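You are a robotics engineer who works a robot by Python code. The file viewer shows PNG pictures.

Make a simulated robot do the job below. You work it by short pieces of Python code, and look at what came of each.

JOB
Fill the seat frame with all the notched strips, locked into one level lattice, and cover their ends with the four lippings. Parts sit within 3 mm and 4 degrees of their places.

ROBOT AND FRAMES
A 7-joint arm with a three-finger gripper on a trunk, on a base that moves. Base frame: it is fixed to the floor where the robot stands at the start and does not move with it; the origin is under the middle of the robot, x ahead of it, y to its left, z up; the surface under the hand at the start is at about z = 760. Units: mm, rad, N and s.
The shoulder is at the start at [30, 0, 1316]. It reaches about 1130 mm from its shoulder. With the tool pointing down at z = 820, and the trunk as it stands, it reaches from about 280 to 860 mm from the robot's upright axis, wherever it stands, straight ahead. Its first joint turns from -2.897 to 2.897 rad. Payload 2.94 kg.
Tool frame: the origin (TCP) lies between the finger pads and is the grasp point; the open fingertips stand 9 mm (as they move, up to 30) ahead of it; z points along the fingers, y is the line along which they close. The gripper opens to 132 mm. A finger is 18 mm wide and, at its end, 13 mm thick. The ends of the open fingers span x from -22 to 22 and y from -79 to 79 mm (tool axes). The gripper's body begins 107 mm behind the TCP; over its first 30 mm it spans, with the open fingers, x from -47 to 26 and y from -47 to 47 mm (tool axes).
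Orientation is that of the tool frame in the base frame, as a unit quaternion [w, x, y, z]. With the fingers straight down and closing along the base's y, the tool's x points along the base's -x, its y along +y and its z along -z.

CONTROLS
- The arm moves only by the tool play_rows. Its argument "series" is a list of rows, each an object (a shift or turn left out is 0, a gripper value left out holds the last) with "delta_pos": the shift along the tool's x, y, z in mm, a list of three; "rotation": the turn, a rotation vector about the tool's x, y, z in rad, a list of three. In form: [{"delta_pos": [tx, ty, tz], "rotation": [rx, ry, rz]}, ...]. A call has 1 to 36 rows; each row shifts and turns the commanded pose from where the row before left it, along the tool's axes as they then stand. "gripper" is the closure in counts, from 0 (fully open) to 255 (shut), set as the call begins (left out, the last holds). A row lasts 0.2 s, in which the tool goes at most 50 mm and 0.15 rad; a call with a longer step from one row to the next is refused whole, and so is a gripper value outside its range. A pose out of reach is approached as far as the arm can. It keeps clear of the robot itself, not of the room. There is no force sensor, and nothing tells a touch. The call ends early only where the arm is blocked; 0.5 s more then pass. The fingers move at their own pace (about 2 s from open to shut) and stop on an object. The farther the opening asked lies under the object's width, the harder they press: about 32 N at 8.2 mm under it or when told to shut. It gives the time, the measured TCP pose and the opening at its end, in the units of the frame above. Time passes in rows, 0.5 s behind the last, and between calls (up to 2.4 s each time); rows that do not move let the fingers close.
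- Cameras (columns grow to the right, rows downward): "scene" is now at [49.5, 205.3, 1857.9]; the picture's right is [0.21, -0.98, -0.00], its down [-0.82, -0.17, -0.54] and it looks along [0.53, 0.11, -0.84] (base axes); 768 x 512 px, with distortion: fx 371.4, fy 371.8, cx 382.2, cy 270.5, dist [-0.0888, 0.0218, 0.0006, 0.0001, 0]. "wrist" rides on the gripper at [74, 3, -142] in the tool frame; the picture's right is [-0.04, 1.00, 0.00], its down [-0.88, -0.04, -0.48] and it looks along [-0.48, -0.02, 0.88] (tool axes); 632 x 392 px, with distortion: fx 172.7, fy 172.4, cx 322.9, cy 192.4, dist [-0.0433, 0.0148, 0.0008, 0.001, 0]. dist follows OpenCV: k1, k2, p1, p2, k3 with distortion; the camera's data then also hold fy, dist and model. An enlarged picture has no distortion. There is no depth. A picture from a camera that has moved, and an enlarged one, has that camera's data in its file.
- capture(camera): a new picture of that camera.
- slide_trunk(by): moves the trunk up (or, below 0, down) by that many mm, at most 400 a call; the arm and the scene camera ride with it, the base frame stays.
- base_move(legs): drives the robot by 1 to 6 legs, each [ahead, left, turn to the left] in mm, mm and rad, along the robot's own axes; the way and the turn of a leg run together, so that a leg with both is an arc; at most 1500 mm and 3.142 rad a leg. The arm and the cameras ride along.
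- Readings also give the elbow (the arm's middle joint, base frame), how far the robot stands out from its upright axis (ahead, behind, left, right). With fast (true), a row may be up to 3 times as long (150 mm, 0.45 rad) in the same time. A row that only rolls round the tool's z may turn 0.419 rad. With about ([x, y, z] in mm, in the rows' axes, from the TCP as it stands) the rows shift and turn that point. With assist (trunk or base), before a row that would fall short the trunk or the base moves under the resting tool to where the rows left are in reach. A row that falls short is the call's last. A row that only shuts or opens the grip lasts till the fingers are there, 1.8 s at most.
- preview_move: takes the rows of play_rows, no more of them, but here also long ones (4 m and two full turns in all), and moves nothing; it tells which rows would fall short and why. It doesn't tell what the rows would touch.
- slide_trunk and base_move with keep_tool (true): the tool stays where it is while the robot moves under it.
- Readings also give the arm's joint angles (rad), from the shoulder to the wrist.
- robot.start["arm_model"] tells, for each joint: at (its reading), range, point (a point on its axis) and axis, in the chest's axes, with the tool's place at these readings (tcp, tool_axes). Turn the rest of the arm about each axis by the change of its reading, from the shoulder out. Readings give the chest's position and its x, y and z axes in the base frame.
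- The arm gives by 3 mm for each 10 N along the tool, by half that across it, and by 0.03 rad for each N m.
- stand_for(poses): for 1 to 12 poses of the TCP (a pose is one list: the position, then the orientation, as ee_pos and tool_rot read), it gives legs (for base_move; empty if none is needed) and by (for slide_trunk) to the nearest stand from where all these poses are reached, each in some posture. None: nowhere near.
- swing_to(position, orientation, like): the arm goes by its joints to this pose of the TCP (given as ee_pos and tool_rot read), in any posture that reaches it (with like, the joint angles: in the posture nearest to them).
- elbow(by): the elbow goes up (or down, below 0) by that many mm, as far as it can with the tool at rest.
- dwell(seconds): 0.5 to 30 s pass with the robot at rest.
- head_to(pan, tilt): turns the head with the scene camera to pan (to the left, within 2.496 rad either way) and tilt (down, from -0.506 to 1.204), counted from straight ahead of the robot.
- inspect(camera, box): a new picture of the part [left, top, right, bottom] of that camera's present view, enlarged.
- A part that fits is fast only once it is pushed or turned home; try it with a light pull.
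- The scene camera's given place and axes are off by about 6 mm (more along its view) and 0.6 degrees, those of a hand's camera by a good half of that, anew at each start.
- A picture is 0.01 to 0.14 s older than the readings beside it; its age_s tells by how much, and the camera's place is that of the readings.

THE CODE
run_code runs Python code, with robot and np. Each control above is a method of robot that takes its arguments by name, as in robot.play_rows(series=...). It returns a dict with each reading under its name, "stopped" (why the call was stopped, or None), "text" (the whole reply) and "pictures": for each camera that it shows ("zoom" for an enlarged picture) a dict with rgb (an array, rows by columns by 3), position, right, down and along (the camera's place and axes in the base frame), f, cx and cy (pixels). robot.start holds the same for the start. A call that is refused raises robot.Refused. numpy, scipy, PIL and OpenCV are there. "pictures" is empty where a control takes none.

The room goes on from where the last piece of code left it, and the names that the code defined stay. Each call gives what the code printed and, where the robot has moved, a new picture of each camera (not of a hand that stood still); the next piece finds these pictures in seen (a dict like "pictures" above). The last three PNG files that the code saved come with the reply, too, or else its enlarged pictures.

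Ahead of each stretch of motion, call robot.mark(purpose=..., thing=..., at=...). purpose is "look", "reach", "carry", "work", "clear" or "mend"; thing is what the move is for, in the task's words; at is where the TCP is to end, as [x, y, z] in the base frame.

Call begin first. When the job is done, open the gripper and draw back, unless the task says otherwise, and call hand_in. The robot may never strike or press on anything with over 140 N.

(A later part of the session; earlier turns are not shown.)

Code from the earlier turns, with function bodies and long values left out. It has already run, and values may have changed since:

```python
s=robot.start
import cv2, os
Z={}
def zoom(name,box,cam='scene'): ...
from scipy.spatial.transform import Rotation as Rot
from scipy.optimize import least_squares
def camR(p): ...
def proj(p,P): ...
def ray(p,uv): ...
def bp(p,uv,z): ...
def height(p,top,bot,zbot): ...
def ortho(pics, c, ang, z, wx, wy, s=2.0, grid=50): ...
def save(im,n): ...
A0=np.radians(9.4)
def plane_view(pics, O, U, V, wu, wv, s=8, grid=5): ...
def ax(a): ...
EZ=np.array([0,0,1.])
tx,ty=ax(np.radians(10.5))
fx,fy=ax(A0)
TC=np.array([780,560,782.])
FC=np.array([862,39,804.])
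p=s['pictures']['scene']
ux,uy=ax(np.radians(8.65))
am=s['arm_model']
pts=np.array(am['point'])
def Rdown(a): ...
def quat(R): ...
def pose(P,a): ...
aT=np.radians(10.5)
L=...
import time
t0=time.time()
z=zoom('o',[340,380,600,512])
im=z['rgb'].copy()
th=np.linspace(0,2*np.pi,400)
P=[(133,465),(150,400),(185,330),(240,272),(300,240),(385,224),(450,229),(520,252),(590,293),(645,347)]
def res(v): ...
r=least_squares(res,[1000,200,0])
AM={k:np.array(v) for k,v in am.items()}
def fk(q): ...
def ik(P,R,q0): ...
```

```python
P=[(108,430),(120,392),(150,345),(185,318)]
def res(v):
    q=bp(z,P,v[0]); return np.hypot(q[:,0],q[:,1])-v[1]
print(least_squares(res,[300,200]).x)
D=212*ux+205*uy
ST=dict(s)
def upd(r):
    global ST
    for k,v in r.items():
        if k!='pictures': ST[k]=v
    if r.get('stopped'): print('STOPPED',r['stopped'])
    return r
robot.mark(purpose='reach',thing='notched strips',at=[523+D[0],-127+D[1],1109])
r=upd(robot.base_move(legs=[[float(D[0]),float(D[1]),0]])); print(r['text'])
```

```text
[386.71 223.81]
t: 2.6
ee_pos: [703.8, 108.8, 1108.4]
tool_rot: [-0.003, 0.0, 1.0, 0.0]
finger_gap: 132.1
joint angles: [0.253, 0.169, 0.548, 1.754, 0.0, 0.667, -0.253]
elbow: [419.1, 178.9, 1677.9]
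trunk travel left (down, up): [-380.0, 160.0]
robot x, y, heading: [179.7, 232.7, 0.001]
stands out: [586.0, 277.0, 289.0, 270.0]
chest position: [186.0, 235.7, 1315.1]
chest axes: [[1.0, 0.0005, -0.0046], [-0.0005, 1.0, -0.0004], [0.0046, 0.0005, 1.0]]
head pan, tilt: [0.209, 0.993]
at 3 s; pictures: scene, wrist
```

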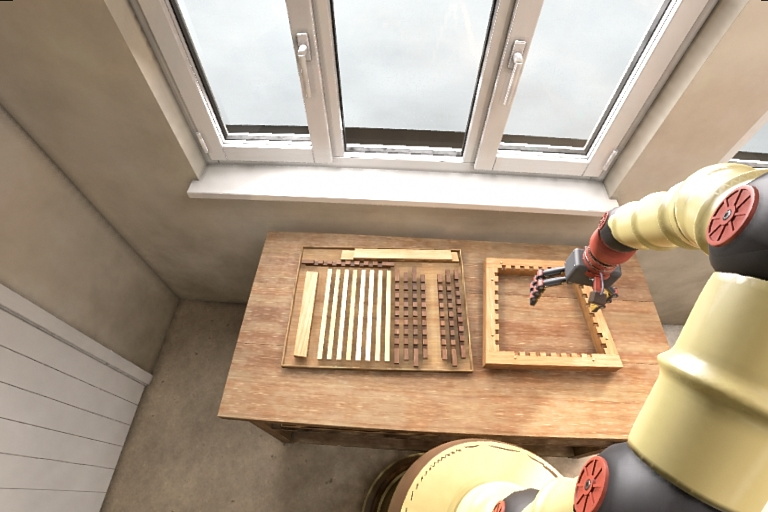

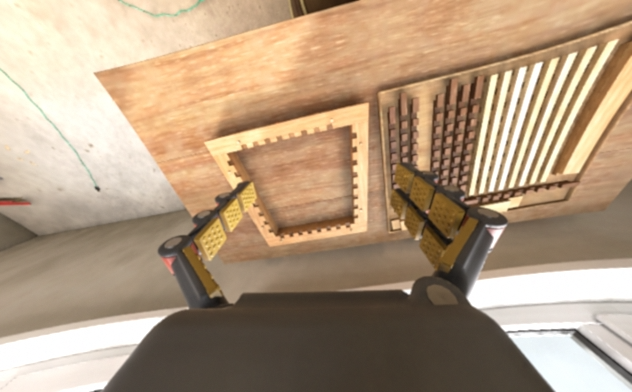

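```python
from scipy.ndimage import map_coordinates, gaussian_filter
def Tm(R,p):
    M=np.eye(4);M[:3,:3]=R;M[:3,3]=p;return M
def Tv(v): return Tm(Rot.from_rotvec(v[3:6]).as_matrix(),v[:3])
def vT(M): return np.r_[M[:3,3],Rot.from_matrix(M[:3,:3]).as_rotvec()]
def app(M,P): return np.asarray(P,float)@M[:3,:3].T+M[:3,3]
inv=np.linalg.inv
def Tz(p,a): return Tm(Rot.from_rotvec([0,0,a]).as_matrix(),p)
def toolT(st=None):
    st=st or ST; w,x,y,z=st['tool_rot']; return Tm(Rot.from_quat([x,y,z,w]).as_matrix(),st['ee_pos'])
def camT(p): return Tm(camR(p).T,p['position'])
def show(M): 
    e=Rot.from_matrix(M[:3,:3]).as_euler('ZYX',degrees=True); return 'p=%s ypr=%s'%(np.round(M[:3,3],2),np.round(e,3))
def tiles(cam,boxes):
    out=[]
    for b in boxes:
        r=robot.inspect(camera=cam,box=[int(v) for v in b]); out.append(r['pictures']['zoom'])
    return out
def cover(base,P,zm,margin=4):
    # boxes of zoom zm covering the points P (base frame) in picture base
    h,w=base['rgb'].shape[:2]; bw,bh=w/zm,h/zm
    P=np.asarray(P).reshape(-1,3); d=(P-base['position']); dz=d@base['along']
    ok=dz>0.35*np.linalg.norm(d,axis=1)
    uv=proj(base,P[ok]); uv=uv[(uv[:,0]>2)&(uv[:,0]<w-2)&(uv[:,1]>2)&(uv[:,1]<(h-2 if w>700 else 305))]
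    boxes=[]
    while len(uv):
        i=np.argmin(uv[:,1]); top=uv[i,1]
        band=uv[uv[:,1]<top+bh-2*margin]
        while len(band):
            l=band[:,0].min(); m=band[:,0]<l+bw-2*margin; q=band[m]
            c=(q.min(0)+q.max(0))/2; x0=np.clip(c[0]-bw/2,0,w-bw); y0=np.clip(c[1]-bh/2,0,h-bh)
            boxes.append([round(x0),round(y0),round(x0+bw),round(y0+bh)]); band=band[~m]
        uv=uv[uv[:,1]>=top+bh-2*margin]
    return boxes
XD=126-3.5-35*np.arange(8)   # dark slots, back to front (frame x)
YP=112-32*np.arange(8)       # pale slots, left to right (frame y)
G=dict(w0=150.3,t=0.1051,rw=40.2,pw=15.,pd=12.,pe=11.5,hi=150.,ho=190.,sp=35.,pp=32.)
def frame_segs(G=G,skipD=(),skipP=()):
    S=[];w=lambda x:G['w0']-G['t']*x; hi,ho,h=G['hi'],G['ho'],G['pw']/2
    xd=XD*G['sp']/35; yp=YP*G['pp']/32
    for sx in (1,-1):
        wo=w(sx*ho)+G['rw']; S.append([(sx*ho,-wo,0),(sx*ho,wo,0)])
        e=np.r_[w(sx*hi),np.c_[yp+h,yp-h].ravel(),-w(sx*hi)]
        for a,b in e.reshape(-1,2): S.append([(sx*hi,a,0),(sx*hi,b,0)])
        for j,y in enumerate(yp):
            if j in skipP: continue
            x1=sx*(hi+G['pd'])
            S+=[[(sx*hi,y+h,0),(x1,y+h,0)],[(sx*hi,y-h,0),(x1,y-h,0)],[(x1,y+h,0),(x1,y-h,0)]]
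    for sy in (1,-1):
        S.append([(ho,sy*(w(ho)+G['rw']),0),(-ho,sy*(w(-ho)+G['rw']),0)])
        e=np.r_[hi,np.c_[xd+h,xd-h].ravel(),-hi]
        for a,b in e.reshape(-1,2): S.append([(a,sy*w(a),0),(b,sy*w(b),0)])
        for j,x in enumerate(xd):
            if j in skipD: continue
            y1=sy*(w(x)+G['pe'])
            S+=[[(x+h,sy*w(x+h),0),(x+h,y1,0)],[(x-h,sy*w(x-h),0),(x-h,y1,0)],[(x+h,y1,0),(x-h,y1,0)]]
    return np.array(S,float)
def sample(S,step=3.,end=2.):
    I=[];F=[]
    for i,(a,b) in enumerate(S):
        L=np.linalg.norm(b-a); n=max(1,int((L-2*end)/step)+1)
        t=np.linspace(end,L-end,n)/L if n>1 else np.array([.5])
        I+= [i]*len(t);F+=list(t)
    return np.array(I),np.array(F)
def spts(S,I,F):
    d=S[I,1]-S[I,0]; return S[I,0]+d*F[:,None], d/np.linalg.norm(d,axis=1,keepdims=True)
def pj(p,Pc): return np.stack([p['f']*Pc[:,0]/Pc[:,2]+p['cx'],p['f']*Pc[:,1]/Pc[:,2]+p['cy']],1)
def prep(p):
    if 'g' not in p: p['g']=[gaussian_filter(p['rgb'][...,c].astype(np.float32),0.7) for c in range(3)]
    return p['g']
def match(tl,Pc,Dc,rng,thr=3.,vis=None):
    # Pc, Dc: points and directions in the camera frame; gives index, normalised image point and normal
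    out=[];done=np.zeros(len(Pc),bool) if vis is None else ~vis
    done=done|(Pc[:,2]<20)
    for ti,p in enumerate(tl):
        h,w=p['rgb'].shape[:2]; uv=pj(p,Pc); t=pj(p,Pc+Dc*.5)-uv; t/=np.linalg.norm(t,axis=1,keepdims=True)+1e-12; n=np.c_[-t[:,1],t[:,0]]
        R=np.maximum(rng*p['f']/np.abs(Pc[:,2]),2.0)
        m=(~done)&(uv[:,0]>R+4)&(uv[:,0]<w-R-5)&(uv[:,1]>R+4)&(uv[:,1]<h-R-5)
        if not m.any(): continue
        ii=np.where(m)[0]; done[ii]=True; K=int(np.ceil(R[ii].max()*2))+2; o=np.arange(-K,K+1)*.5
        X=uv[ii,None,None,:]+o[None,:,None,None]*n[ii,None,None,:]+np.array([-2,-1,0,1,2.])[None,None,:,None]*t[ii,None,None,:]
        pr=np.stack([map_coordinates(g,[X[...,1],X[...,0]],order=1,mode='nearest').mean(2) for g in prep(p)],-1)
        gr=np.zeros(pr.shape[:2]); gr[:,1:-1]=np.linalg.norm(pr[:,2:]-pr[:,:-2],axis=-1)/np.sqrt(3)
        pk=np.zeros_like(gr,bool); pk[:,2:-2]=(gr[:,2:-2]>=gr[:,1:-3])&(gr[:,2:-2]>gr[:,3:-1])
        sc=gr*pk*(np.abs(o)[None]<=R[ii,None])*np.exp(-.5*(o[None]/R[ii,None])**2)
        k=sc.argmax(1); a=np.arange(len(ii)); ok=(sc[a,k]>0)&(gr[a,k]>thr); k=np.clip(k,1,len(o)-2)
        g0,g1,g2=gr[a,k-1],gr[a,k],gr[a,k+1]; off=o[k]+.25*(g0-g2)/np.minimum(g0-2*g1+g2,-1e-6)
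        q=uv[ii]+off[:,None]*n[ii]; qn=(q-[p['cx'],p['cy']])/p['f']
        out.append(np.c_[ii,qn,n[ii],g1,np.full(len(ii),ti)][ok])
    return np.vstack(out) if out else np.zeros((0,7))
def eres(m,Pc):
    q=Pc[m[:,0].astype(int)]; return ((q[:,:2]/q[:,2:]-m[:,1:3])*m[:,3:5]).sum(1)*q[:,2]
def fit(views,model,x0,rngs=(5,2.5,1.2,.8),step=3.,prior=None,visf=None,thr=3.,verbose=True,end=2.):
    # views: list of tile lists; model(x,k) -> segments in the frame of camera k
    x=np.array(x0,float); IF=[sample(model(x,k),step,end) for k in range(len(views))]
    for rng in rngs:
        M=[]
        for k,tl in enumerate(views):
            Pc,Dc=spts(model(x,k),*IF[k]); M.append(match(tl,Pc,Dc,rng,thr,None if visf is None else visf(x,k,Pc)))
        def f(v):
            r=np.concatenate([eres(M[k],spts(model(v,k),*IF[k])[0]) for k in range(len(views))])
            c=rng/4; r=np.sign(r)*c*np.sqrt(np.log1p((r/c)**2))
            return r if prior is None else np.r_[r,prior(v)]
        sol=least_squares(f,x,x_scale='jac',max_nfev=30); x=sol.x
    R=[eres(M[k],spts(model(x,k),*IF[k])[0]) for k in range(len(views))]
    if verbose: print('fit n',[len(r) for r in R],'mad',[round(float(np.median(np.abs(r))),3) if len(r) else None for r in R])
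    return x,dict(M=M,R=R,IF=IF,J=sol.jac)
def overlay(p,Sc,col=(255,0,0),im=None,m=None,r=None,up=1):
    if im is None: im=cv2.resize(p['rgb'],None,fx=up,fy=up,interpolation=cv2.INTER_CUBIC) if up!=1 else p['rgb'].copy()
    im=np.ascontiguousarray(im)
    for a,b in Sc:
        if min(a[2],b[2])<20: continue
        uv=(pj(p,np.array([a,b]))+.5)*up-.5
        if np.abs(uv).max()<1e5: cv2.line(im,tuple(np.int32(uv[0]*16).tolist()),tuple(np.int32(uv[1]*16).tolist()),col,1,cv2.LINE_AA,4)
    return im
TF=Tz(FC+fx*3.5+fy*1,A0)
V0=dict(scene=seen['scene'],wrist=seen['wrist'],T=toolT())
Pf=app(TF,spts(frame_segs(),*sample(frame_segs()))[0])
zoom('e2',[478,250,556,302])
V0['s_t']=tiles('scene',cover(seen['scene'],Pf,6)); V0['w_t']=tiles('wrist',cover(seen['wrist'],Pf,5))
print(len(V0['s_t']),len(V0['w_t']),V0['w_t'][0]['rgb'].shape,V0['w_t'][0]['f'])
views=[[Z[k] for k in 'efgh'],V0['s_t'],V0['w_t']]
TFs=[]
for v in views:
    C=inv(camT(v[0]))
    x,info=fit([v],lambda x,k:app(C@TF@Tv(x),frame_segs()),np.zeros(6),rngs=(8,5,3,1.5,1))
    TFs.append(TF@Tv(x)); print(show(TFs[-1]))
save(overlay(V0['s_t'][0],app(inv(camT(V0['s_t'][0]))@TFs[1],frame_segs())),'o1.png')
save(overlay(V0['w_t'][0],app(inv(camT(V0['w_t'][0]))@TFs[2],frame_segs())),'o2.png')
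save(overlay(V0['w_t'][1],app(inv(camT(V0['w_t'][0]))@TFs[2],frame_segs())),'o3.png')
```

```text
4 5 (389, 632, 3) 834.0
fit n [953] mad [0.122]
p=[867.12  40.05 800.9 ] ypr=[ 9.47 -0.27  0.2 ]
fit n [932] mad [0.12]
p=[864.48  41.69 800.57] ypr=[ 9.47 -0.19  0.18]
fit n [1011] mad [0.102]
p=[861.14  40.87 807.19] ypr=[ 9.65 -0.46  0.05]
at 3 s; pictures: o1.png, o2.png, o3.png
```

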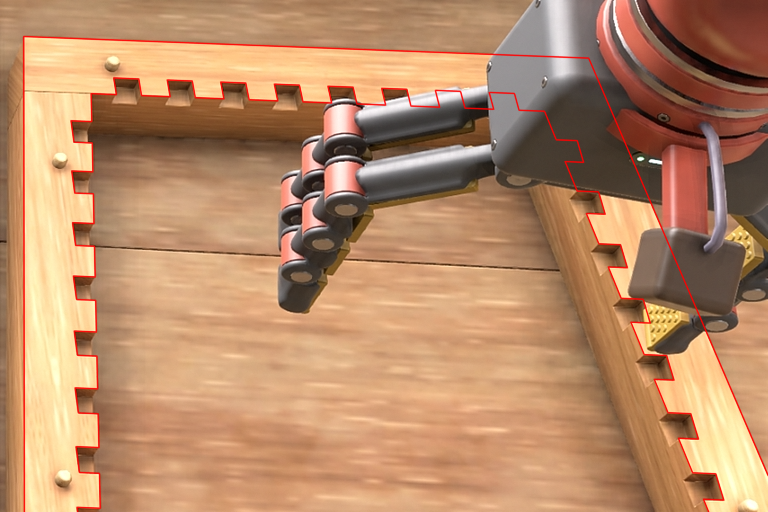

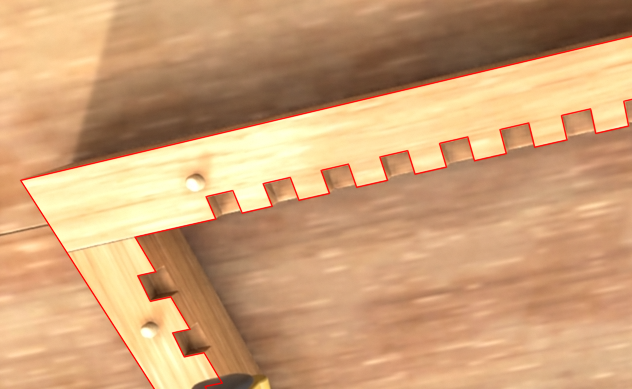

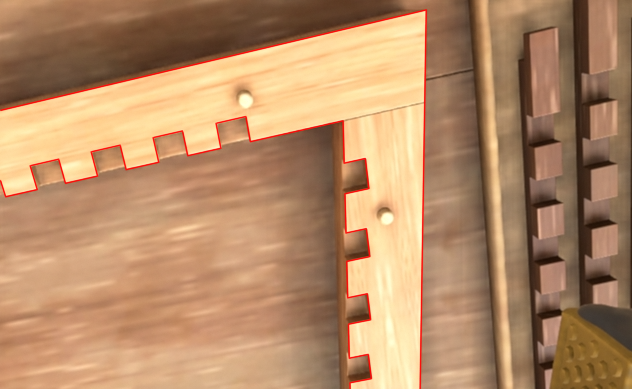

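```python
keys=['w0','t','rw','pw','pd','pe','hi','ho','sp']
Cs=[inv(camT(v[0]))@T for v,T in zip(views,TFs)]
def gm(x):
    g=dict(G); g.update({k:G[k]+d*(0.01 if k=='t' else 1) for k,d in zip(keys,x[18:])}); return g
x,info=fit(views,lambda x,k:app(Cs[k]@Tv(x[6*k:6*k+6]),frame_segs(gm(x))),np.zeros(18+len(keys)),rngs=(1.5,1,.8))
print({k:round(v,4) for k,v in gm(x).items()})
for k in range(3): print(show(TFs[k]@Tv(x[6*k:6*k+6])))
Gfit=gm(x); TFs=[TFs[k]@Tv(x[6*k:6*k+6]) for k in range(3)]
def pv(tl,T,c,wx,wy,s=8,grid=5,z=0):
    return plane_view(tl,app(T,[c[0],c[1],z]),-T[:3,1],T[:3,0],wy,wx,s,grid)
ims=[pv(V0['w_t'],TFs[2],c,50,50,8) for c in [(-165,115),(-105,172),(-165,-115),(-105,-172),(165,115),(105,155)]]
save(np.vstack([np.hstack(ims[:3]),np.hstack(ims[3:])]),'o1.png')
```

```text
fit n [953, 931, 1011] mad [0.055, 0.066, 0.054]
{'w0': np.float64(150.0411), 't': np.float64(0.1054), 'rw': np.float64(39.8983), 'pw': np.float64(14.9307), 'pd': np.float64(11.5861), 'pe': np.float64(11.5917), 'hi': np.float64(149.9966), 'ho': np.float64(189.7277), 'sp': np.float64(34.9878), 'pp': 32.0}
p=[865.32  40.44 803.27] ypr=[ 9.45 -0.21  0.17]
p=[863.31  42.51 802.6 ] ypr=[ 9.46 -0.14  0.14]
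p=[860.79  41.06 808.04] ypr=[ 9.64 -0.39  0.02]
at 3 s; pictures: o1.png
```

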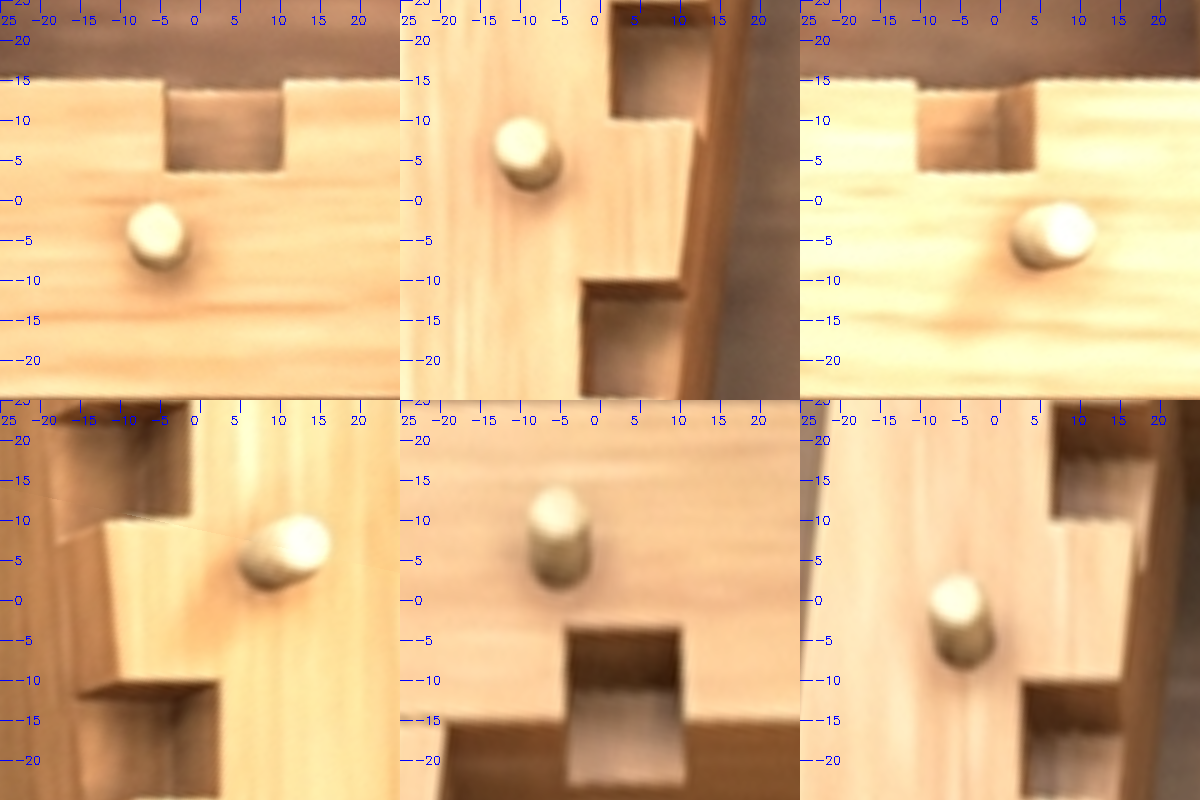

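```python
G.update({k:float(v) for k,v in Gfit.items()}); G['sp']=35.
robot.mark(purpose='reach',thing='notched strips',at=[704,109,918])
r=upd(robot.slide_trunk(by=-190)); print(r['text'])
r=upd(robot.head_to(pan=0.05,tilt=0.95)); print(r['text'][-60:])
```

```text
t: 5.6
ee_pos: [703.2, 107.8, 918.9]
tool_rot: [-0.002, 0.0, 1.0, 0.0]
finger_gap: 132.1
joint angles: [0.253, 0.168, 0.56, 1.745, 0.0, 0.667, -0.255]
elbow: [418.9, 183.1, 1489.6]
trunk travel left (down, up): [-190.0, 350.0]
robot x, y, heading: [179.6, 232.6, 0.001]
stands out: [585.0, 278.0, 288.0, 270.0]
chest position: [184.5, 234.6, 1126.4]
chest axes: [[1.0, 0.0004, -0.0041], [-0.0004, 1.0, 0.0], [0.0041, 0.0, 1.0]]
head pan, tilt: [0.209, 0.993]
.0, 0.0], [0.0042, 0.0, 1.0]]
head pan, tilt: [0.051, 0.951]
at 7 s; pictures: scene, wrist
```

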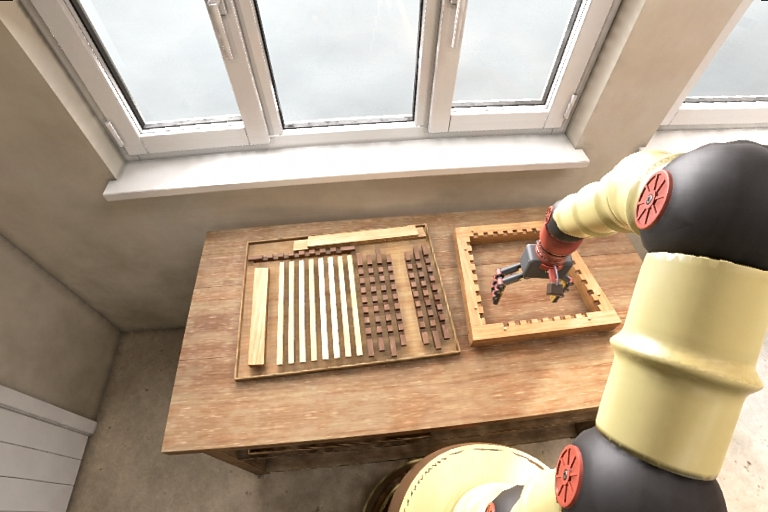

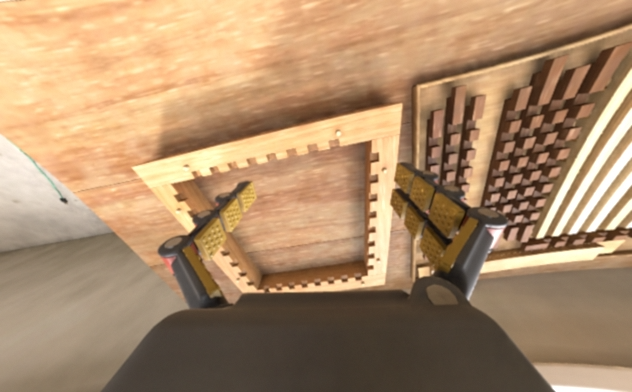

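```python
V1=dict(scene=seen['scene'],wrist=seen['wrist'],T=toolT())
def strip_segs(L,w=14.,nw=None,pitch=32.):
    h=w/2
    if nw is None: e=np.array([L/2,-L/2])
    else:
        c=(3.5-np.arange(8))*pitch; e=np.r_[L/2,np.c_[c+nw/2,c-nw/2].ravel(),-L/2]
    S=[]
    for a,b in e.reshape(-1,2): S+=[[(a,h,0),(b,h,0)],[(a,-h,0),(b,-h,0)],[(a,h,0),(a,-h,0)],[(b,h,0),(b,-h,0)]]
    return np.array(S,float)
LD=2*(G['w0']-G['t']*XD+11.)   # nominal lengths by slot
print(LD)
# name: tray x, y, yaw, slot
DK={'d1':(-26.5,-50.5,0,5),'d2':(-26.5,-79.5,0,2),'d3':(-26.5,-108.5,0,7),'d4':(-26.5,-137.5,0,0),'d5':(-26.5,-195.5,0,1),'d6':(-26.5,-224.5,0,6),'d7':(-12.5,-253,0,3),'d0':(166,122.5,np.pi/2,4)}
PL={'p%d'%i:(-26,-21.5+29.07*i,0,None) for i in range(8)}
TT=Tz(TC,np.radians(10.5))
OBJ={k:TT@Tz([v[0],v[1],0],v[2]) for k,v in {**DK,**PL}.items()}
LEN={k:LD[v[3]] for k,v in DK.items()}; LEN.update({k:322. for k in PL})
def osegs(k,L=None,w=14.,nw=15.): return strip_segs(L or LEN[k],w,nw if k[0]=='d' else None)
allS=np.vstack([app(OBJ[k],osegs(k)) for k in OBJ])
Pt=app(TT,[(x,y,0) for x in np.arange(-215,236,15) for y in np.arange(-280,291,15)])
V1['t_t']=tiles('scene',cover(seen['scene'],Pt,6))
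V1['s_t']=tiles('scene',cover(seen['scene'],Pf,6)); V1['w_t']=tiles('wrist',cover(seen['wrist'],Pf,4))
print(len(V1['t_t']),len(V1['s_t']),len(V1['w_t']))
for v in (V1['s_t'],V1['w_t']):
    C=inv(camT(v[0])); T0=TFs[1] if v is V1['s_t'] else TFs[2]
    x,info=fit([v],lambda x,k:app(C@T0@Tv(x),frame_segs()),np.zeros(6),rngs=(6,4,2,1.5,.8))
    TFs.append(T0@Tv(x)); print(show(TFs[-1]))
save(ortho(V1['t_t'],(780,560),np.radians(10.5),782,480,640,1.8),'o2.png')
```

```text
[296.25 303.63 311.01 318.39 325.77 333.15 340.53 347.91]
5 4 5
fit n [932] mad [0.048]
p=[863.51  41.1  803.01] ypr=[ 9.46 -0.2   0.11]
fit n [907] mad [0.068]
p=[858.9   41.01 809.22] ypr=[ 9.64 -0.29 -0.04]
at 7 s; pictures: o2.png
```

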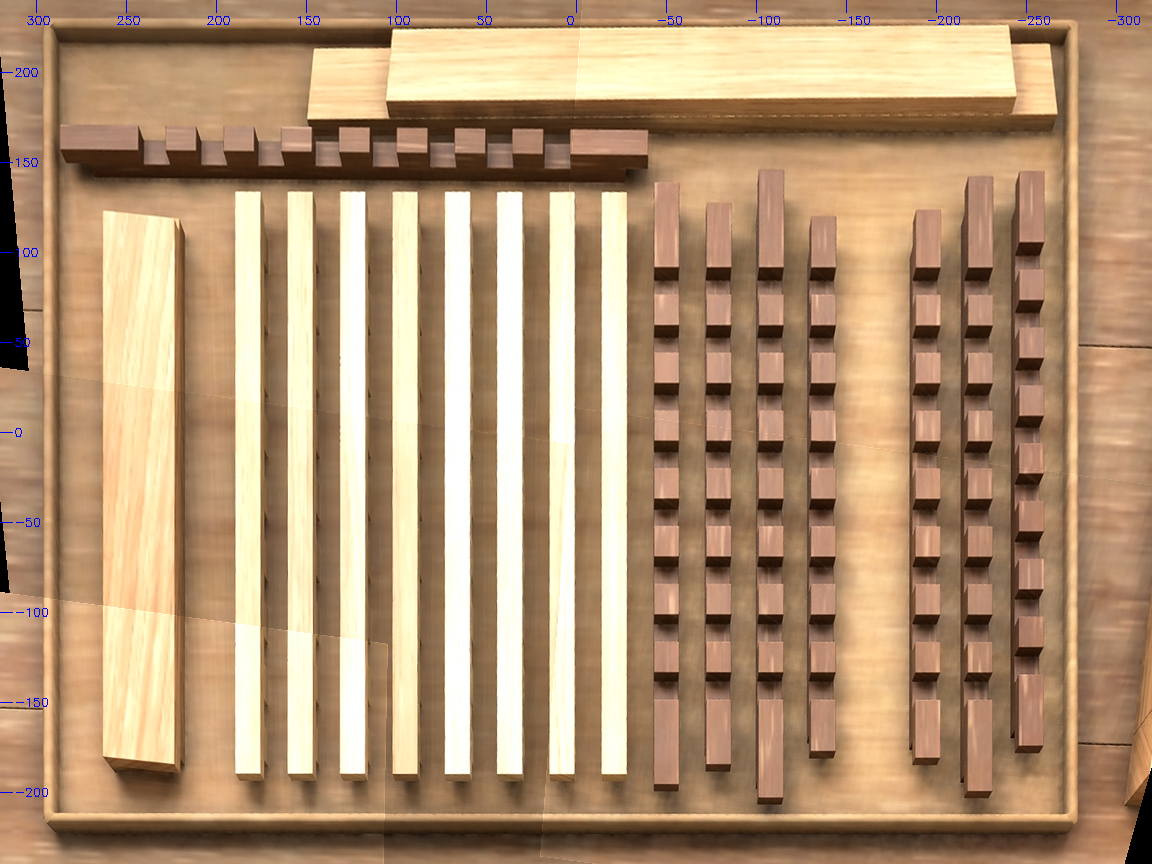

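```python
TFsc=TFs[3]; CF=inv(camT(V1['s_t'][0]))@TFsc   # frame in the scene camera
def level(M,z=None):
    a=np.arctan2(M[1,0],M[0,0]); p=M[:3,3].copy()
    if z is not None: p[2]=z
    return Tz(p,a)
RELF={}
zrel=-20.
for k in OBJ:
    uv=proj(V1['scene'],OBJ[k][:3,3]+np.array([-1.5,.5,0]))
    d=ray(V1['scene'],uv)[0]; Fi=inv(TFsc); o=app(Fi,V1['scene']['position']); d=Fi[:3,:3]@d
    c=o+d*(zrel-o[2])/d[2]; a=np.arctan2(*(Fi@OBJ[k])[1::-1,0])
    T0=Tz(c,a)
    if k[0]=='d':
        x,info=fit([V1['t_t']],lambda x,_:app(CF@T0@Tz(x[:3],x[3]),strip_segs(LEN[k]+x[4],14+x[5],15+x[6])),np.zeros(7),rngs=(3,2,1,.8),verbose=False,step=2,prior=lambda v:v[2:3]*.1)
        RELF[k]=T0@Tz(x[:3],x[3]); print(k,show(RELF[k]),'L %.2f (nom %.2f) w %.2f nw %.2f'%(LEN[k]+x[4],LEN[k],14+x[5],15+x[6]),np.median(np.abs(info['R'][0])).round(3))
    else:
        x,info=fit([V1['t_t']],lambda x,_:app(CF@T0@Tz([x[0],x[1],0],x[2]),strip_segs(LEN[k]+x[3],14+x[4])),np.zeros(5),rngs=(3,2,1,.8),verbose=False,step=2)
        RELF[k]=T0@Tz([x[0],x[1],0],x[2]); print(k,show(RELF[k]),'L %.2f w %.2f'%(LEN[k]+x[3],14+x[4]),np.median(np.abs(info['R'][0])).round(3))
ims=[]
for t in V1['t_t'][:2]: ims.append(overlay(t,np.vstack([app(CF@RELF[k],osegs(k)) for k in OBJ])))
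save(np.vstack(ims),'o1.png')
```

```text
d1 p=[-25.95 474.63 -19.97] ypr=[1. 0. 0.] L 332.99 (nom 333.15) w 13.36 nw 15.07 0.039
d2 p=[-25.42 445.79 -19.99] ypr=[1.01 0.   0.  ] L 310.72 (nom 311.01) w 13.41 nw 15.08 0.038
d3 p=[-24.92 416.76 -19.94] ypr=[1. 0. 0.] L 347.67 (nom 347.91) w 13.54 nw 15.08 0.032
d4 p=[-24.43 387.89 -19.85] ypr=[1.01 0.   0.  ] L 296.01 (nom 296.25) w 13.32 nw 15.06 0.036
d5 p=[-23.39 329.79 -19.87] ypr=[1.01 0.   0.  ] L 303.27 (nom 303.63) w 13.56 nw 15.11 0.035
d6 p=[-22.84 300.86 -19.86] ypr=[1.02 0.   0.  ] L 340.34 (nom 340.53) w 13.46 nw 15.09 0.038
d7 p=[ -8.36 272.82 -19.68] ypr=[1.01 0.   0.  ] L 318.01 (nom 318.39) w 13.31 nw 15.07 0.037
d0 p=[160.56 651.07 -19.93] ypr=[90.58  0.    0.  ] L 325.44 (nom 325.77) w 13.68 nw 15.19 0.032
p0 p=[-26.5  503.63 -20.  ] ypr=[1.01 0.   0.  ] L 321.97 w 13.87 0.029
p1 p=[-26.99 532.58 -20.  ] ypr=[1.01 0.   0.  ] L 322.02 w 13.90 0.028
p2 p=[-27.52 561.62 -20.  ] ypr=[1.02 0.   0.  ] L 322.06 w 14.01 0.04
p3 p=[-28.03 590.61 -20.  ] ypr=[1.01 0.   0.  ] L 322.10 w 13.99 0.04
p4 p=[-28.56 619.65 -20.  ] ypr=[1.01 0.   0.  ] L 321.98 w 13.82 0.038
p5 p=[-29.08 648.65 -20.  ] ypr=[1. 0. 0.] L 322.03 w 13.89 0.035
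p6 p=[-29.63 677.69 -20.  ] ypr=[1.02 0.   0.  ] L 321.94 w 13.83 0.033
p7 p=[-30.15 706.66 -20.  ] ypr=[1.02 0.   0.  ] L 321.95 w 13.85 0.038
at 7 s; pictures: o1.png
```

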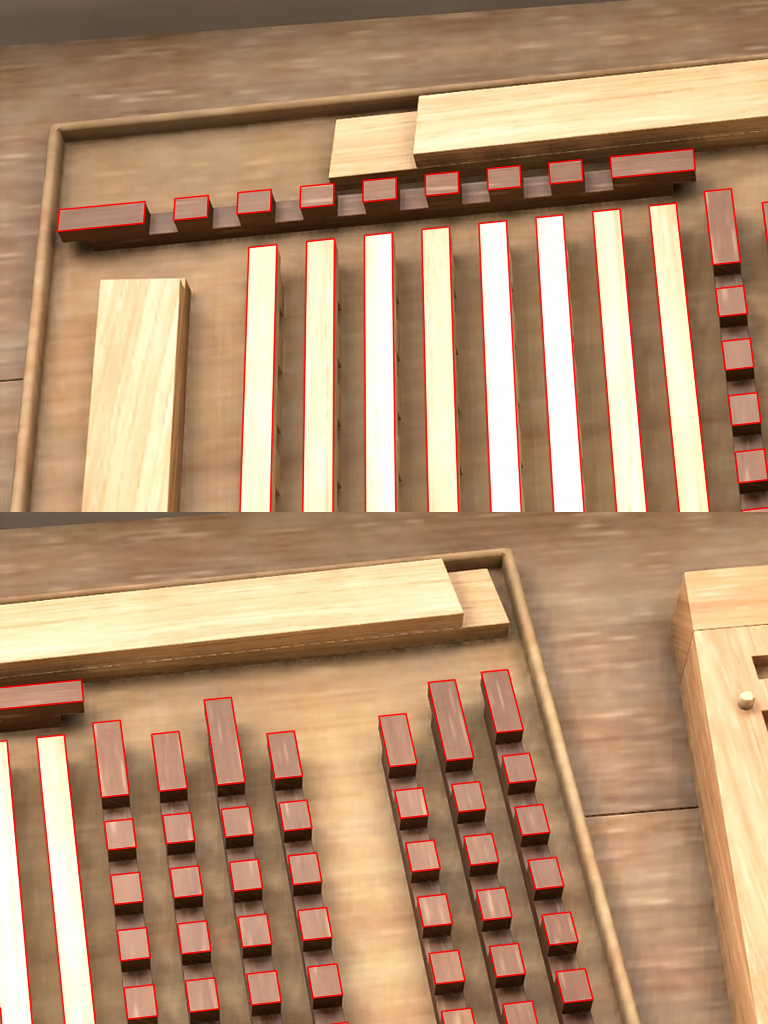

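```python
from scipy.spatial.transform import Slerp
from scipy.interpolate import CubicSpline, PchipInterpolator
import inspect as _i
try: print(_i.signature(robot.play_rows),robot.play_rows.__doc__)
except Exception as e: print(e)
CMD=toolT()
def rows_of(Ts,T0):
    rows=[];A=T0
    for B in Ts:
        d=inv(A)@B; rows.append({'delta_pos':[round(float(v),3) for v in d[:3,3]],'rotation':[round(float(v),6) for v in Rot.from_matrix(d[:3,:3]).as_rotvec()]}); A=B
    return rows
def bez(P,t):
    P=[np.array(q,float)[None]+0*t[:,None] for q in P]
    while len(P)>1: P=[a*(1-t[:,None])+b*t[:,None] for a,b in zip(P[:-1],P[1:])]
    return P[0]
def smooth_path(pts,r):
    # polyline with rounded corners (r per corner)
    pts=[np.array(q,float) for q in pts]; out=[pts[0][None]]; r=np.broadcast_to(r,(max(len(pts)-2,1),))
    for i in range(1,len(pts)-1):
        a,b,c=pts[i-1:i+2]; la,lc=np.linalg.norm(b-a),np.linalg.norm(c-b)
        if la<1e-6 or lc<1e-6: continue
        ra=min(r[i-1],la*(1 if i==1 else .5)); rc=min(r[i-1],lc*(1 if i==len(pts)-2 else .5))
        out.append(bez([b+(a-b)*ra/la,b,b+(c-b)*rc/lc],np.linspace(0,1,30)))
    out.append(pts[-1][None]); return np.vstack(out)
def plan(T0,T1,via=(),r=40,vmax=45.,acc=14.,wmax=.13,rot=(0,1),v0=4.,v1=3.,pre=0):
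    P=smooth_path([T0[:3,3],*via,T1[:3,3]],r); sl=np.r_[0,np.cumsum(np.linalg.norm(np.diff(P,axis=0),axis=1))]; L=max(sl[-1],1e-6)
    rv=Rot.from_matrix(T0[:3,:3].T@T1[:3,:3]).as_rotvec(); ang=np.linalg.norm(rv)
    ss=np.linspace(0,L,600); u=np.clip((ss-rot[0]*L)/((rot[1]-rot[0])*L),0,1)
    e=.2; fr=np.where(u<e,u*u/(2*e),np.where(u>1-e,1-e-(1-u)**2/(2*e),u-e/2))/(1-e)
    Q=np.stack([np.interp(ss,sl,P[:,k]) for k in range(3)],1)
    v=np.minimum(vmax,wmax/np.maximum(np.gradient(fr,ss)*ang,1e-9))
    d1=np.gradient(Q,ss,axis=0); kap=gaussian_filter(np.linalg.norm(np.gradient(d1,ss,axis=0),axis=1),6)
    v=np.minimum(v,np.sqrt(1.3*acc/np.maximum(kap,1e-9)))
    v[0]=min(v[0],v0);v[-1]=min(v[-1],v1); h=ss[1]
    for i in range(1,600): v[i]=min(v[i],np.sqrt(v[i-1]**2+2*acc*h))
    for i in range(598,-1,-1): v[i]=min(v[i],np.sqrt(v[i+1]**2+2*acc*.7*h))
    tt=np.r_[0,np.cumsum(2*h/(v[1:]+v[:-1]))]; n=max(1,int(np.ceil(tt[-1]))); si=np.interp(np.linspace(0,tt[-1],n+1)[1:],tt,ss)
    return [T0.copy()]*pre+[Tm(T0[:3,:3]@Rot.from_rotvec(rv*np.interp(a,ss,fr)).as_matrix(),[np.interp(a,ss,Q[:,k]) for k in range(3)]) for a in si]
def err(A,B):
    return np.r_[A[:3,3]-B[:3,3],np.degrees(Rot.from_matrix(A[:3,:3]@B[:3,:3].T).as_rotvec())]
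PIC={}
def run(Ts,g=None,quiet=False):
    global CMD
    kw={} if g is None else dict(gripper=int(g))
    r=upd(robot.play_rows(series=rows_of(Ts,CMD),**kw)); CMD=Ts[-1].copy(); PIC.update(r['pictures'])
    if not quiet: print('rows',len(Ts),'t',r['t'],'gap',r['finger_gap'],'pos',r['ee_pos'],'meas-cmd',err(toolT(),CMD))
    return r
def mark(pu,th,T): robot.mark(purpose=pu,thing=th,at=[round(float(v),1) for v in (T[:3,3] if np.ndim(T)==2 else T)])
TFW=Tz([860.5,41,805.5],np.radians(9.55))
FLIP=Tm(np.diag([-1.,1,-1]),[0,0,0])    # tool x = -object x, fingers down
T1=TFW@RELF['d5']@Tz([0,0,58],0)@FLIP
Ts=plan(CMD,T1,via=[T1[:3,3]+[-12,-40,60]],r=60)
print(len(Ts),show(T1)); print(robot.preview_move(series=rows_of(Ts,CMD))['text'])
mark('reach','notched strip',T1); r=run(Ts,g=212); print(r['text'],r['pictures'].keys())
```

```text
(**given) None
10 p=[782.72 362.34 843.63] ypr=[-169.44    0.   -180.  ]
every row is in reach
rows 10 t 9.9 gap 22.3 pos [780.4, 363.5, 842.7] meas-cmd [-2.32  1.16 -0.93  0.1   0.12 -0.01]
t: 9.9
ee_pos: [780.4, 363.5, 842.7]
tool_rot: [-0.001, -0.092, 0.996, 0.001]
finger_gap: 22.3
joint angles: [-0.22, 0.422, 0.559, 1.518, 0.002, 0.639, 0.035]
elbow: [504.0, 301.3, 1422.2]
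joints allow a turn about the tool's z of: [2.967, -2.967]
trunk travel left (down, up): [-190.0, 350.0]
robot x, y, heading: [179.6, 232.6, 0.001]
stands out: [663.0, 278.0, 278.0, 270.0]
chest position: [185.0, 236.4, 1127.1]
chest axes: [[1.0, 0.0004, -0.005], [-0.0004, 1.0, -0.0019], [0.005, 0.0019, 1.0]]
head pan, tilt: [0.051, 0.949] dict_keys([])
at 10 s; pictures: scene, wrist
```

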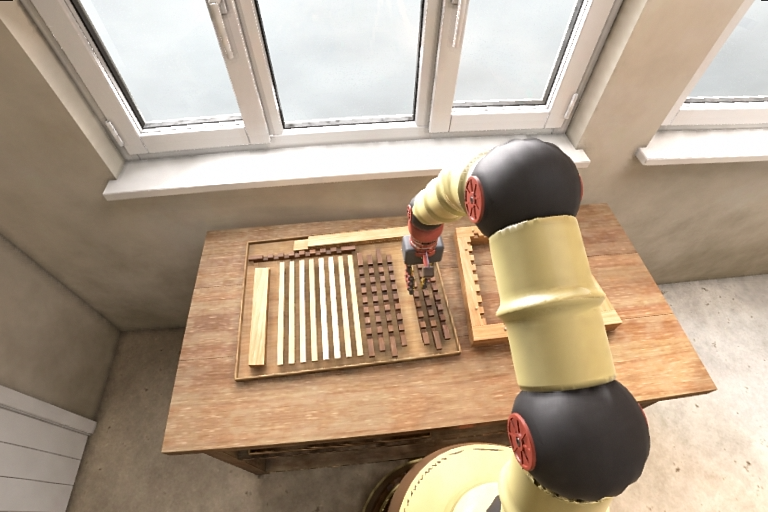

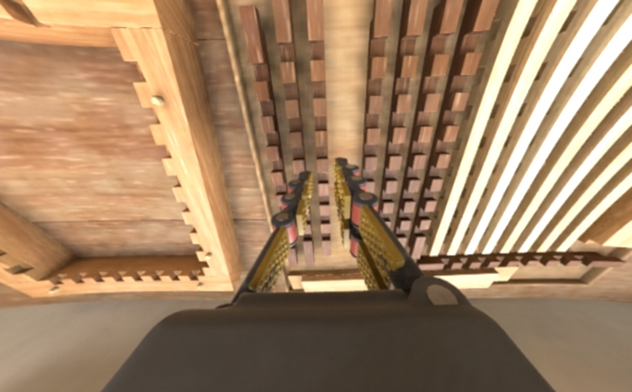

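```python
r=robot.capture(camera='wrist'); print(r.keys(), r['text'])
V2=dict(scene=seen['scene'],wrist=seen['wrist'],T=toolT())
print(show(inv(toolT())@camT(seen['wrist'])), show(inv(toolT())@camT(r['pictures']['wrist'])))
zw=zoom('fw',[272,145,377,210],'wrist'); zs=zoom('fs',[385,255,455,302]); zw2=zoom('fw2',[220,140,430,300],'wrist')
```

```text
dict_keys(['stopped', 'text', 'taken', 'pictures']) taken
p=[  72.74    3.85 -142.36] ypr=[ 92.46  -0.13 -28.34] p=[  72.74    3.85 -142.36] ypr=[ 92.46  -0.13 -28.34]
at 10 s; pictures: 055_zoom.png, 056_zoom.png, 057_zoom.png
```

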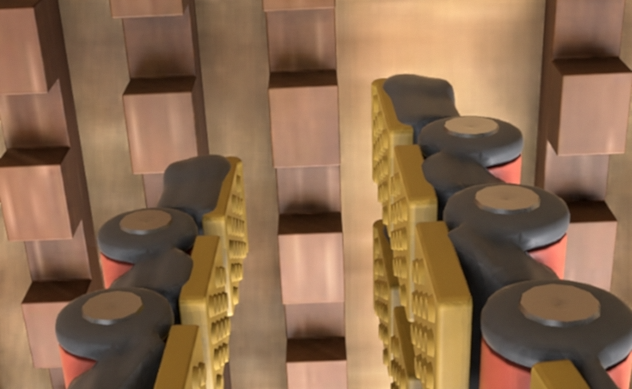

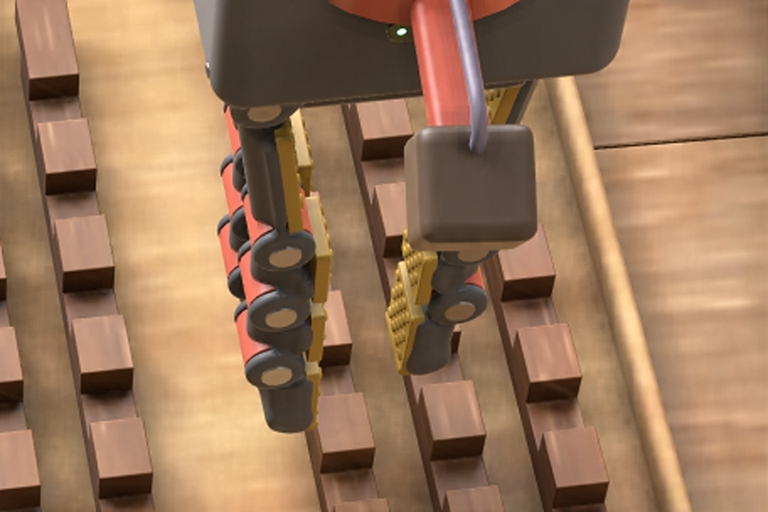

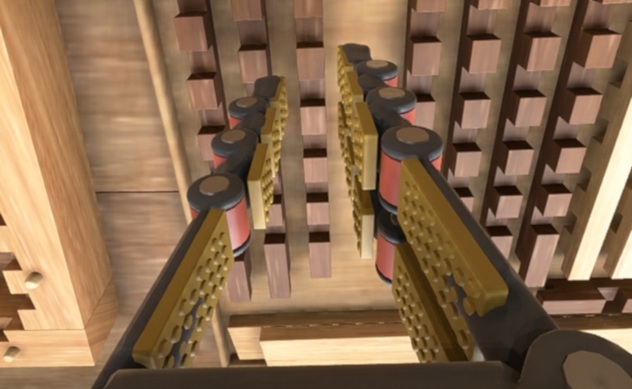

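```python
for V in (V0,V1,V2): print(show(inv(V['T'])@camT(V['wrist'])))
print(show(inv(toolT(s))@camT(s['pictures']['wrist'])))
XN=inv(V1['T'])@camT(V1['wrist'])
def hits(Pc,Tb,lo,hi,o=np.zeros(3),eps=.6):
    # does the sight line from o to Pc (camera frame) pass through box (pose Tb in the camera frame)
    Ti=inv(Tb); P=app(Ti,Pc); O=app(Ti,o); d=P-O; L=np.linalg.norm(d,axis=1); d=d/L[:,None]; d[np.abs(d)<1e-9]=1e-9
    a=(np.array(lo)-O)/d; b=(np.array(hi)-O)/d; t0=np.minimum(a,b).max(1); t1=np.maximum(a,b).min(1)
    return (t1>t0)&(t0<L-eps)&(t1>0)
def hand_boxes(gap,cam=False):
    h=gap/2; B=[((-50,-50,-135),(27,50,-105))]
    for sy,xw in ((1,23.5),(-1,11)):
        for (y0,y1,z0,z1) in [(-.7,15,5,32),(-.7,25,-50,10),(0,36,-80,-45),(0,45,-107,-75)]:
            yy=sorted([sy*(h+y0),sy*(h+y1)]); B.append(((-xw,yy[0],z0),(xw,yy[1],z1)))
    if cam: B+=[((40,-22,-185),(100,25,-125)),((-50,-50,-330),(50,50,-105))]
    return B
def hand_hides(Pc,Ttool_c,gap,cam=False):
    m=np.zeros(len(Pc),bool)
    for lo,hi in hand_boxes(gap,cam): m|=hits(Pc,Ttool_c,lo,hi)
    return m
def scene_segs(names): return np.vstack([app(RELF[k],osegs(k,w=13.7)) for k in names])
S_all=np.vstack([scene_segs(list(RELF)),frame_segs()])
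Pall=spts(S_all,*sample(S_all))[0]
Pn=Pall[np.abs(Pall[:,1]-330)<260]
V2['w_t']=tiles('wrist',cover(seen['wrist'],app(TFW,Pn),4))
V2['s_t']=tiles('scene',cover(seen['scene'],app(TFW,Pall[Pall[:,1]>130]),6)); print(len(V2['w_t']),len(V2['s_t']))
Cw=inv(camT(V2['wrist']))@TFW
x,info=fit([V2['w_t']],lambda x,k:app(Cw@Tv(x),S_all),np.zeros(6),rngs=(5,4,2,1,.7),visf=lambda x,k,Pc:~hand_hides(Pc,inv(XN),22))
V2['Cw']=Cw@Tv(x); print(show(camT(V2['wrist'])@V2['Cw']))
Csn=inv(camT(V2['scene']))@TFsc
x,info=fit([V2['s_t']],lambda x,k:app(Csn@Tv(x),S_all),np.zeros(6),rngs=(5,3,2,1,.7),visf=lambda x,k,Pc:~hand_hides(Pc,inv(camT(V2['scene']))@toolT(),22,True))
V2['Cs']=Csn@Tv(x); print(show(camT(V2['scene'])@V2['Cs']))
save(np.vstack([overlay(zw2,app(V2['Cw'],S_all)),overlay(zw,app(V2['Cw'],S_all))]),'o1.png')
def crop(p,b,up):
    im=cv2.resize(p['rgb'][b[1]:b[3],b[0]:b[2]],None,fx=up,fy=up,interpolation=cv2.INTER_CUBIC)
    for u in range((b[0]//10+1)*10,b[2],10): c=int((u-b[0]+.5)*up); cv2.line(im,(c,0),(c,8),(0,0,255)); cv2.putText(im,str(u),(c-12,20),0,.35,(0,0,255))
    for v in range((b[1]//10+1)*10,b[3],10): c=int((v-b[1]+.5)*up); cv2.line(im,(0,c),(8,c),(0,0,255)); cv2.putText(im,str(v),(10,c+4),0,.35,(0,0,255))
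    return im
save(crop(zs,(235,290,495,445),4),'o2.png'); save(crop(zw,(150,60,480,260),3),'o3.png')
```

```text
p=[  73.65    2.6  -141.16] ypr=[ 92.44   0.07 -28.65]
p=[  73.17    3.8  -142.91] ypr=[ 92.45  -0.01 -28.48]
p=[  72.74    3.85 -142.36] ypr=[ 92.46  -0.13 -28.34]
p=[  74.37    2.2  -142.  ] ypr=[ 92.44  -0.12 -28.54]
12 4
fit n [2147] mad [0.114]
p=[856.61  42.08 807.37] ypr=[ 9.75 -0.27  0.11]
fit n [3382] mad [0.083]
p=[863.39  41.1  803.02] ypr=[ 9.47 -0.2   0.14]
at 10 s; pictures: o1.png, o2.png, o3.png
```

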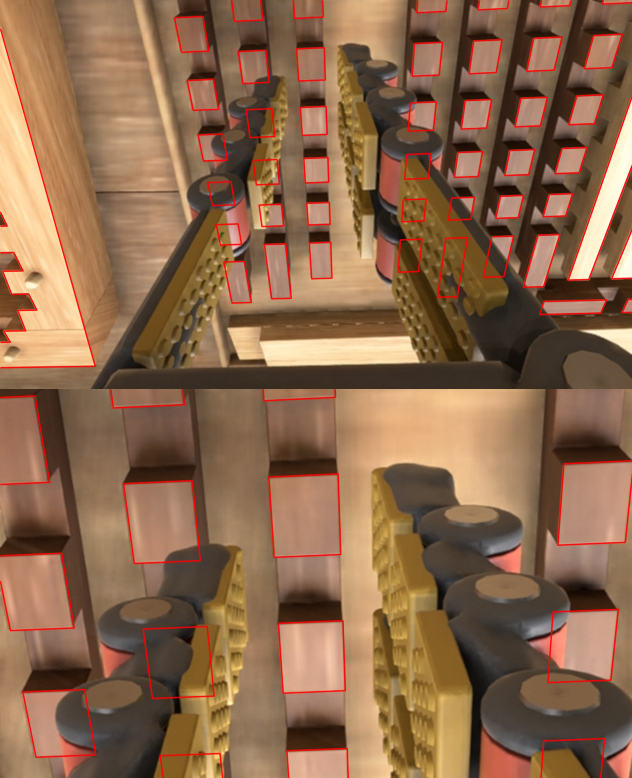

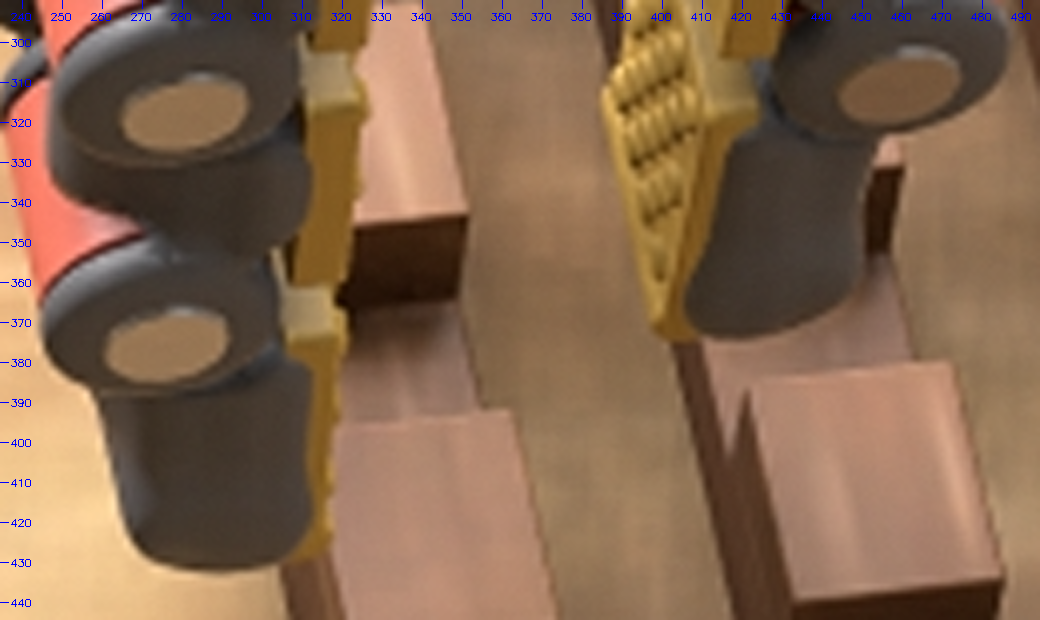

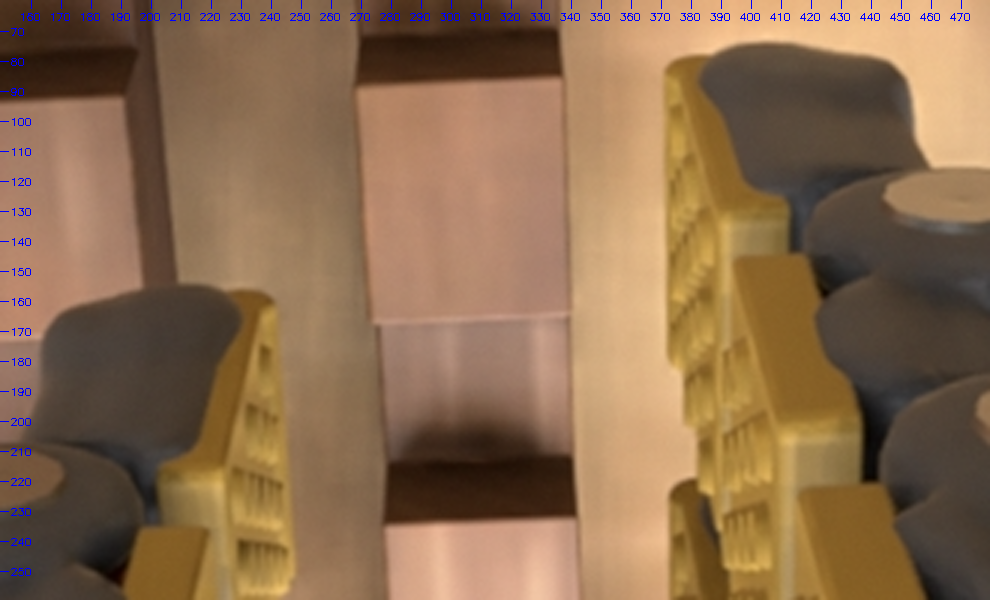

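```python
def cray(p,uv): 
    d=np.array([(uv[0]-p['cx'])/p['f'],(uv[1]-p['cy'])/p['f'],1]); return d/np.linalg.norm(d)
def tri(obs):
    A=np.zeros((3,3));b=np.zeros(3);L=[]
    for C,p,uv in obs:
        Ci=inv(C); o=Ci[:3,3]; d=Ci[:3,:3]@cray(p,uv); M=np.eye(3)-np.outer(d,d); A+=M;b+=M@o;L.append((M,o))
    X=np.linalg.solve(A,b); return X,[round(float(np.linalg.norm(M@(X-o))),2) for M,o in L]
# wrist-camera mount from three views
for V,T in ((V0,TFs[2]),(V1,TFs[4])): V['Cw']=inv(camT(V['wrist']))@T
XNm=Tv(np.mean([vT(inv(V['T'])@camT(V['wrist'])) for V in (V0,V1,V2)]+[vT(inv(toolT(s))@camT(s['pictures']['wrist']))],0)); print(show(XNm))
LOG=[(V['T'],camT(V['wrist']),V['Cw']) for V in (V0,V1,V2)]
def handeye(LOG,sig_t=3.):
    def f(v):
        X=Tv(np.r_[v[:3],0,0,0])@XNm@Tv(np.r_[0,0,0,v[3:6]]); F=Tz(v[6:9],v[9]); r=[]
        for T,Cr,C in LOG:
            Te=F@inv(C)@inv(X)
            for A in (T,Cr@inv(XNm)):
                e=err(Te,A); r+=list(e[:3]/.6)+list(e[3:]/.1)
        return np.r_[r,v[:3]/sig_t,v[3:6]/.01]
    so=least_squares(f,np.r_[np.zeros(6),860,41,806,.167],x_scale='jac'); v=so.x
    return Tv(np.r_[v[:3],0,0,0])@XNm@Tv(np.r_[0,0,0,v[3:6]]),Tz(v[6:9],v[9]),so
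X,TFW2,so=handeye(LOG); print(show(X),show(TFW2)); print((so.fun[:-6].reshape(-1,6)*[.6,.6,.6,.1,.1,.1]))
for nm,a,b in [('single tip',(240,159),(399,371)),('pair tip',(373,83),(315,426)),('single top',(223,218),(410,318)),('pair top',(390,133),(318,373))]:
    P,e=tri([(V2['Cw'],zw,a),(V2['Cs'],zs,b)]); print(nm,'frame',P,e,'tool',app(X@V2['Cw'],P),'strip',app(inv(RELF['d5']),P))
print(show(inv(RELF['d5'])@inv(V2['Cw'])@inv(X)))
```

```text
p=[  73.48    3.11 -142.11] ypr=[ 92.44  -0.05 -28.5 ]
p=[  73.36    2.41 -142.1 ] ypr=[ 91.91  -0.12 -28.19] p=[858.43  42.07 807.38] ypr=[10.22  0.    0.  ]
[[-0.17 -0.19 -0.07  0.08 -0.09  0.05]
 [-0.37  0.04  0.7  -0.03  0.06  0.04]
 [ 0.32  0.44  0.13  0.08 -0.    0.04]
 [ 0.07 -0.34 -0.63  0.05 -0.03  0.04]
 [ 0.19  0.31 -0.04 -0.14  0.09 -0.08]
 [-0.04 -0.27 -0.09 -0.04 -0.06 -0.07]]
single tip frame [-28.98 318.74  11.57] [0.14, 0.14] tool [  9.43 -11.66  23.75] strip [ -5.78 -10.95  31.43]
pair tip frame [-40.88 341.83   8.68] [0.09, 0.09] tool [21.21 11.48 26.68] strip [-17.27  12.35  28.54]
single top frame [-27.89 317.62  34.02] [0.11, 0.11] tool [  8.42 -12.78   1.29] strip [ -4.71 -12.09  53.88]
pair top frame [-40.92 342.97  33.81] [0.08, 0.08] tool [21.34 12.62  1.55] strip [-17.29  13.48  53.67]
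p=[ 3.88  0.58 55.14] ypr=[ 179.25   -0.22 -180.  ]
at 10 s; pictures: none, as the robot has not moved
```

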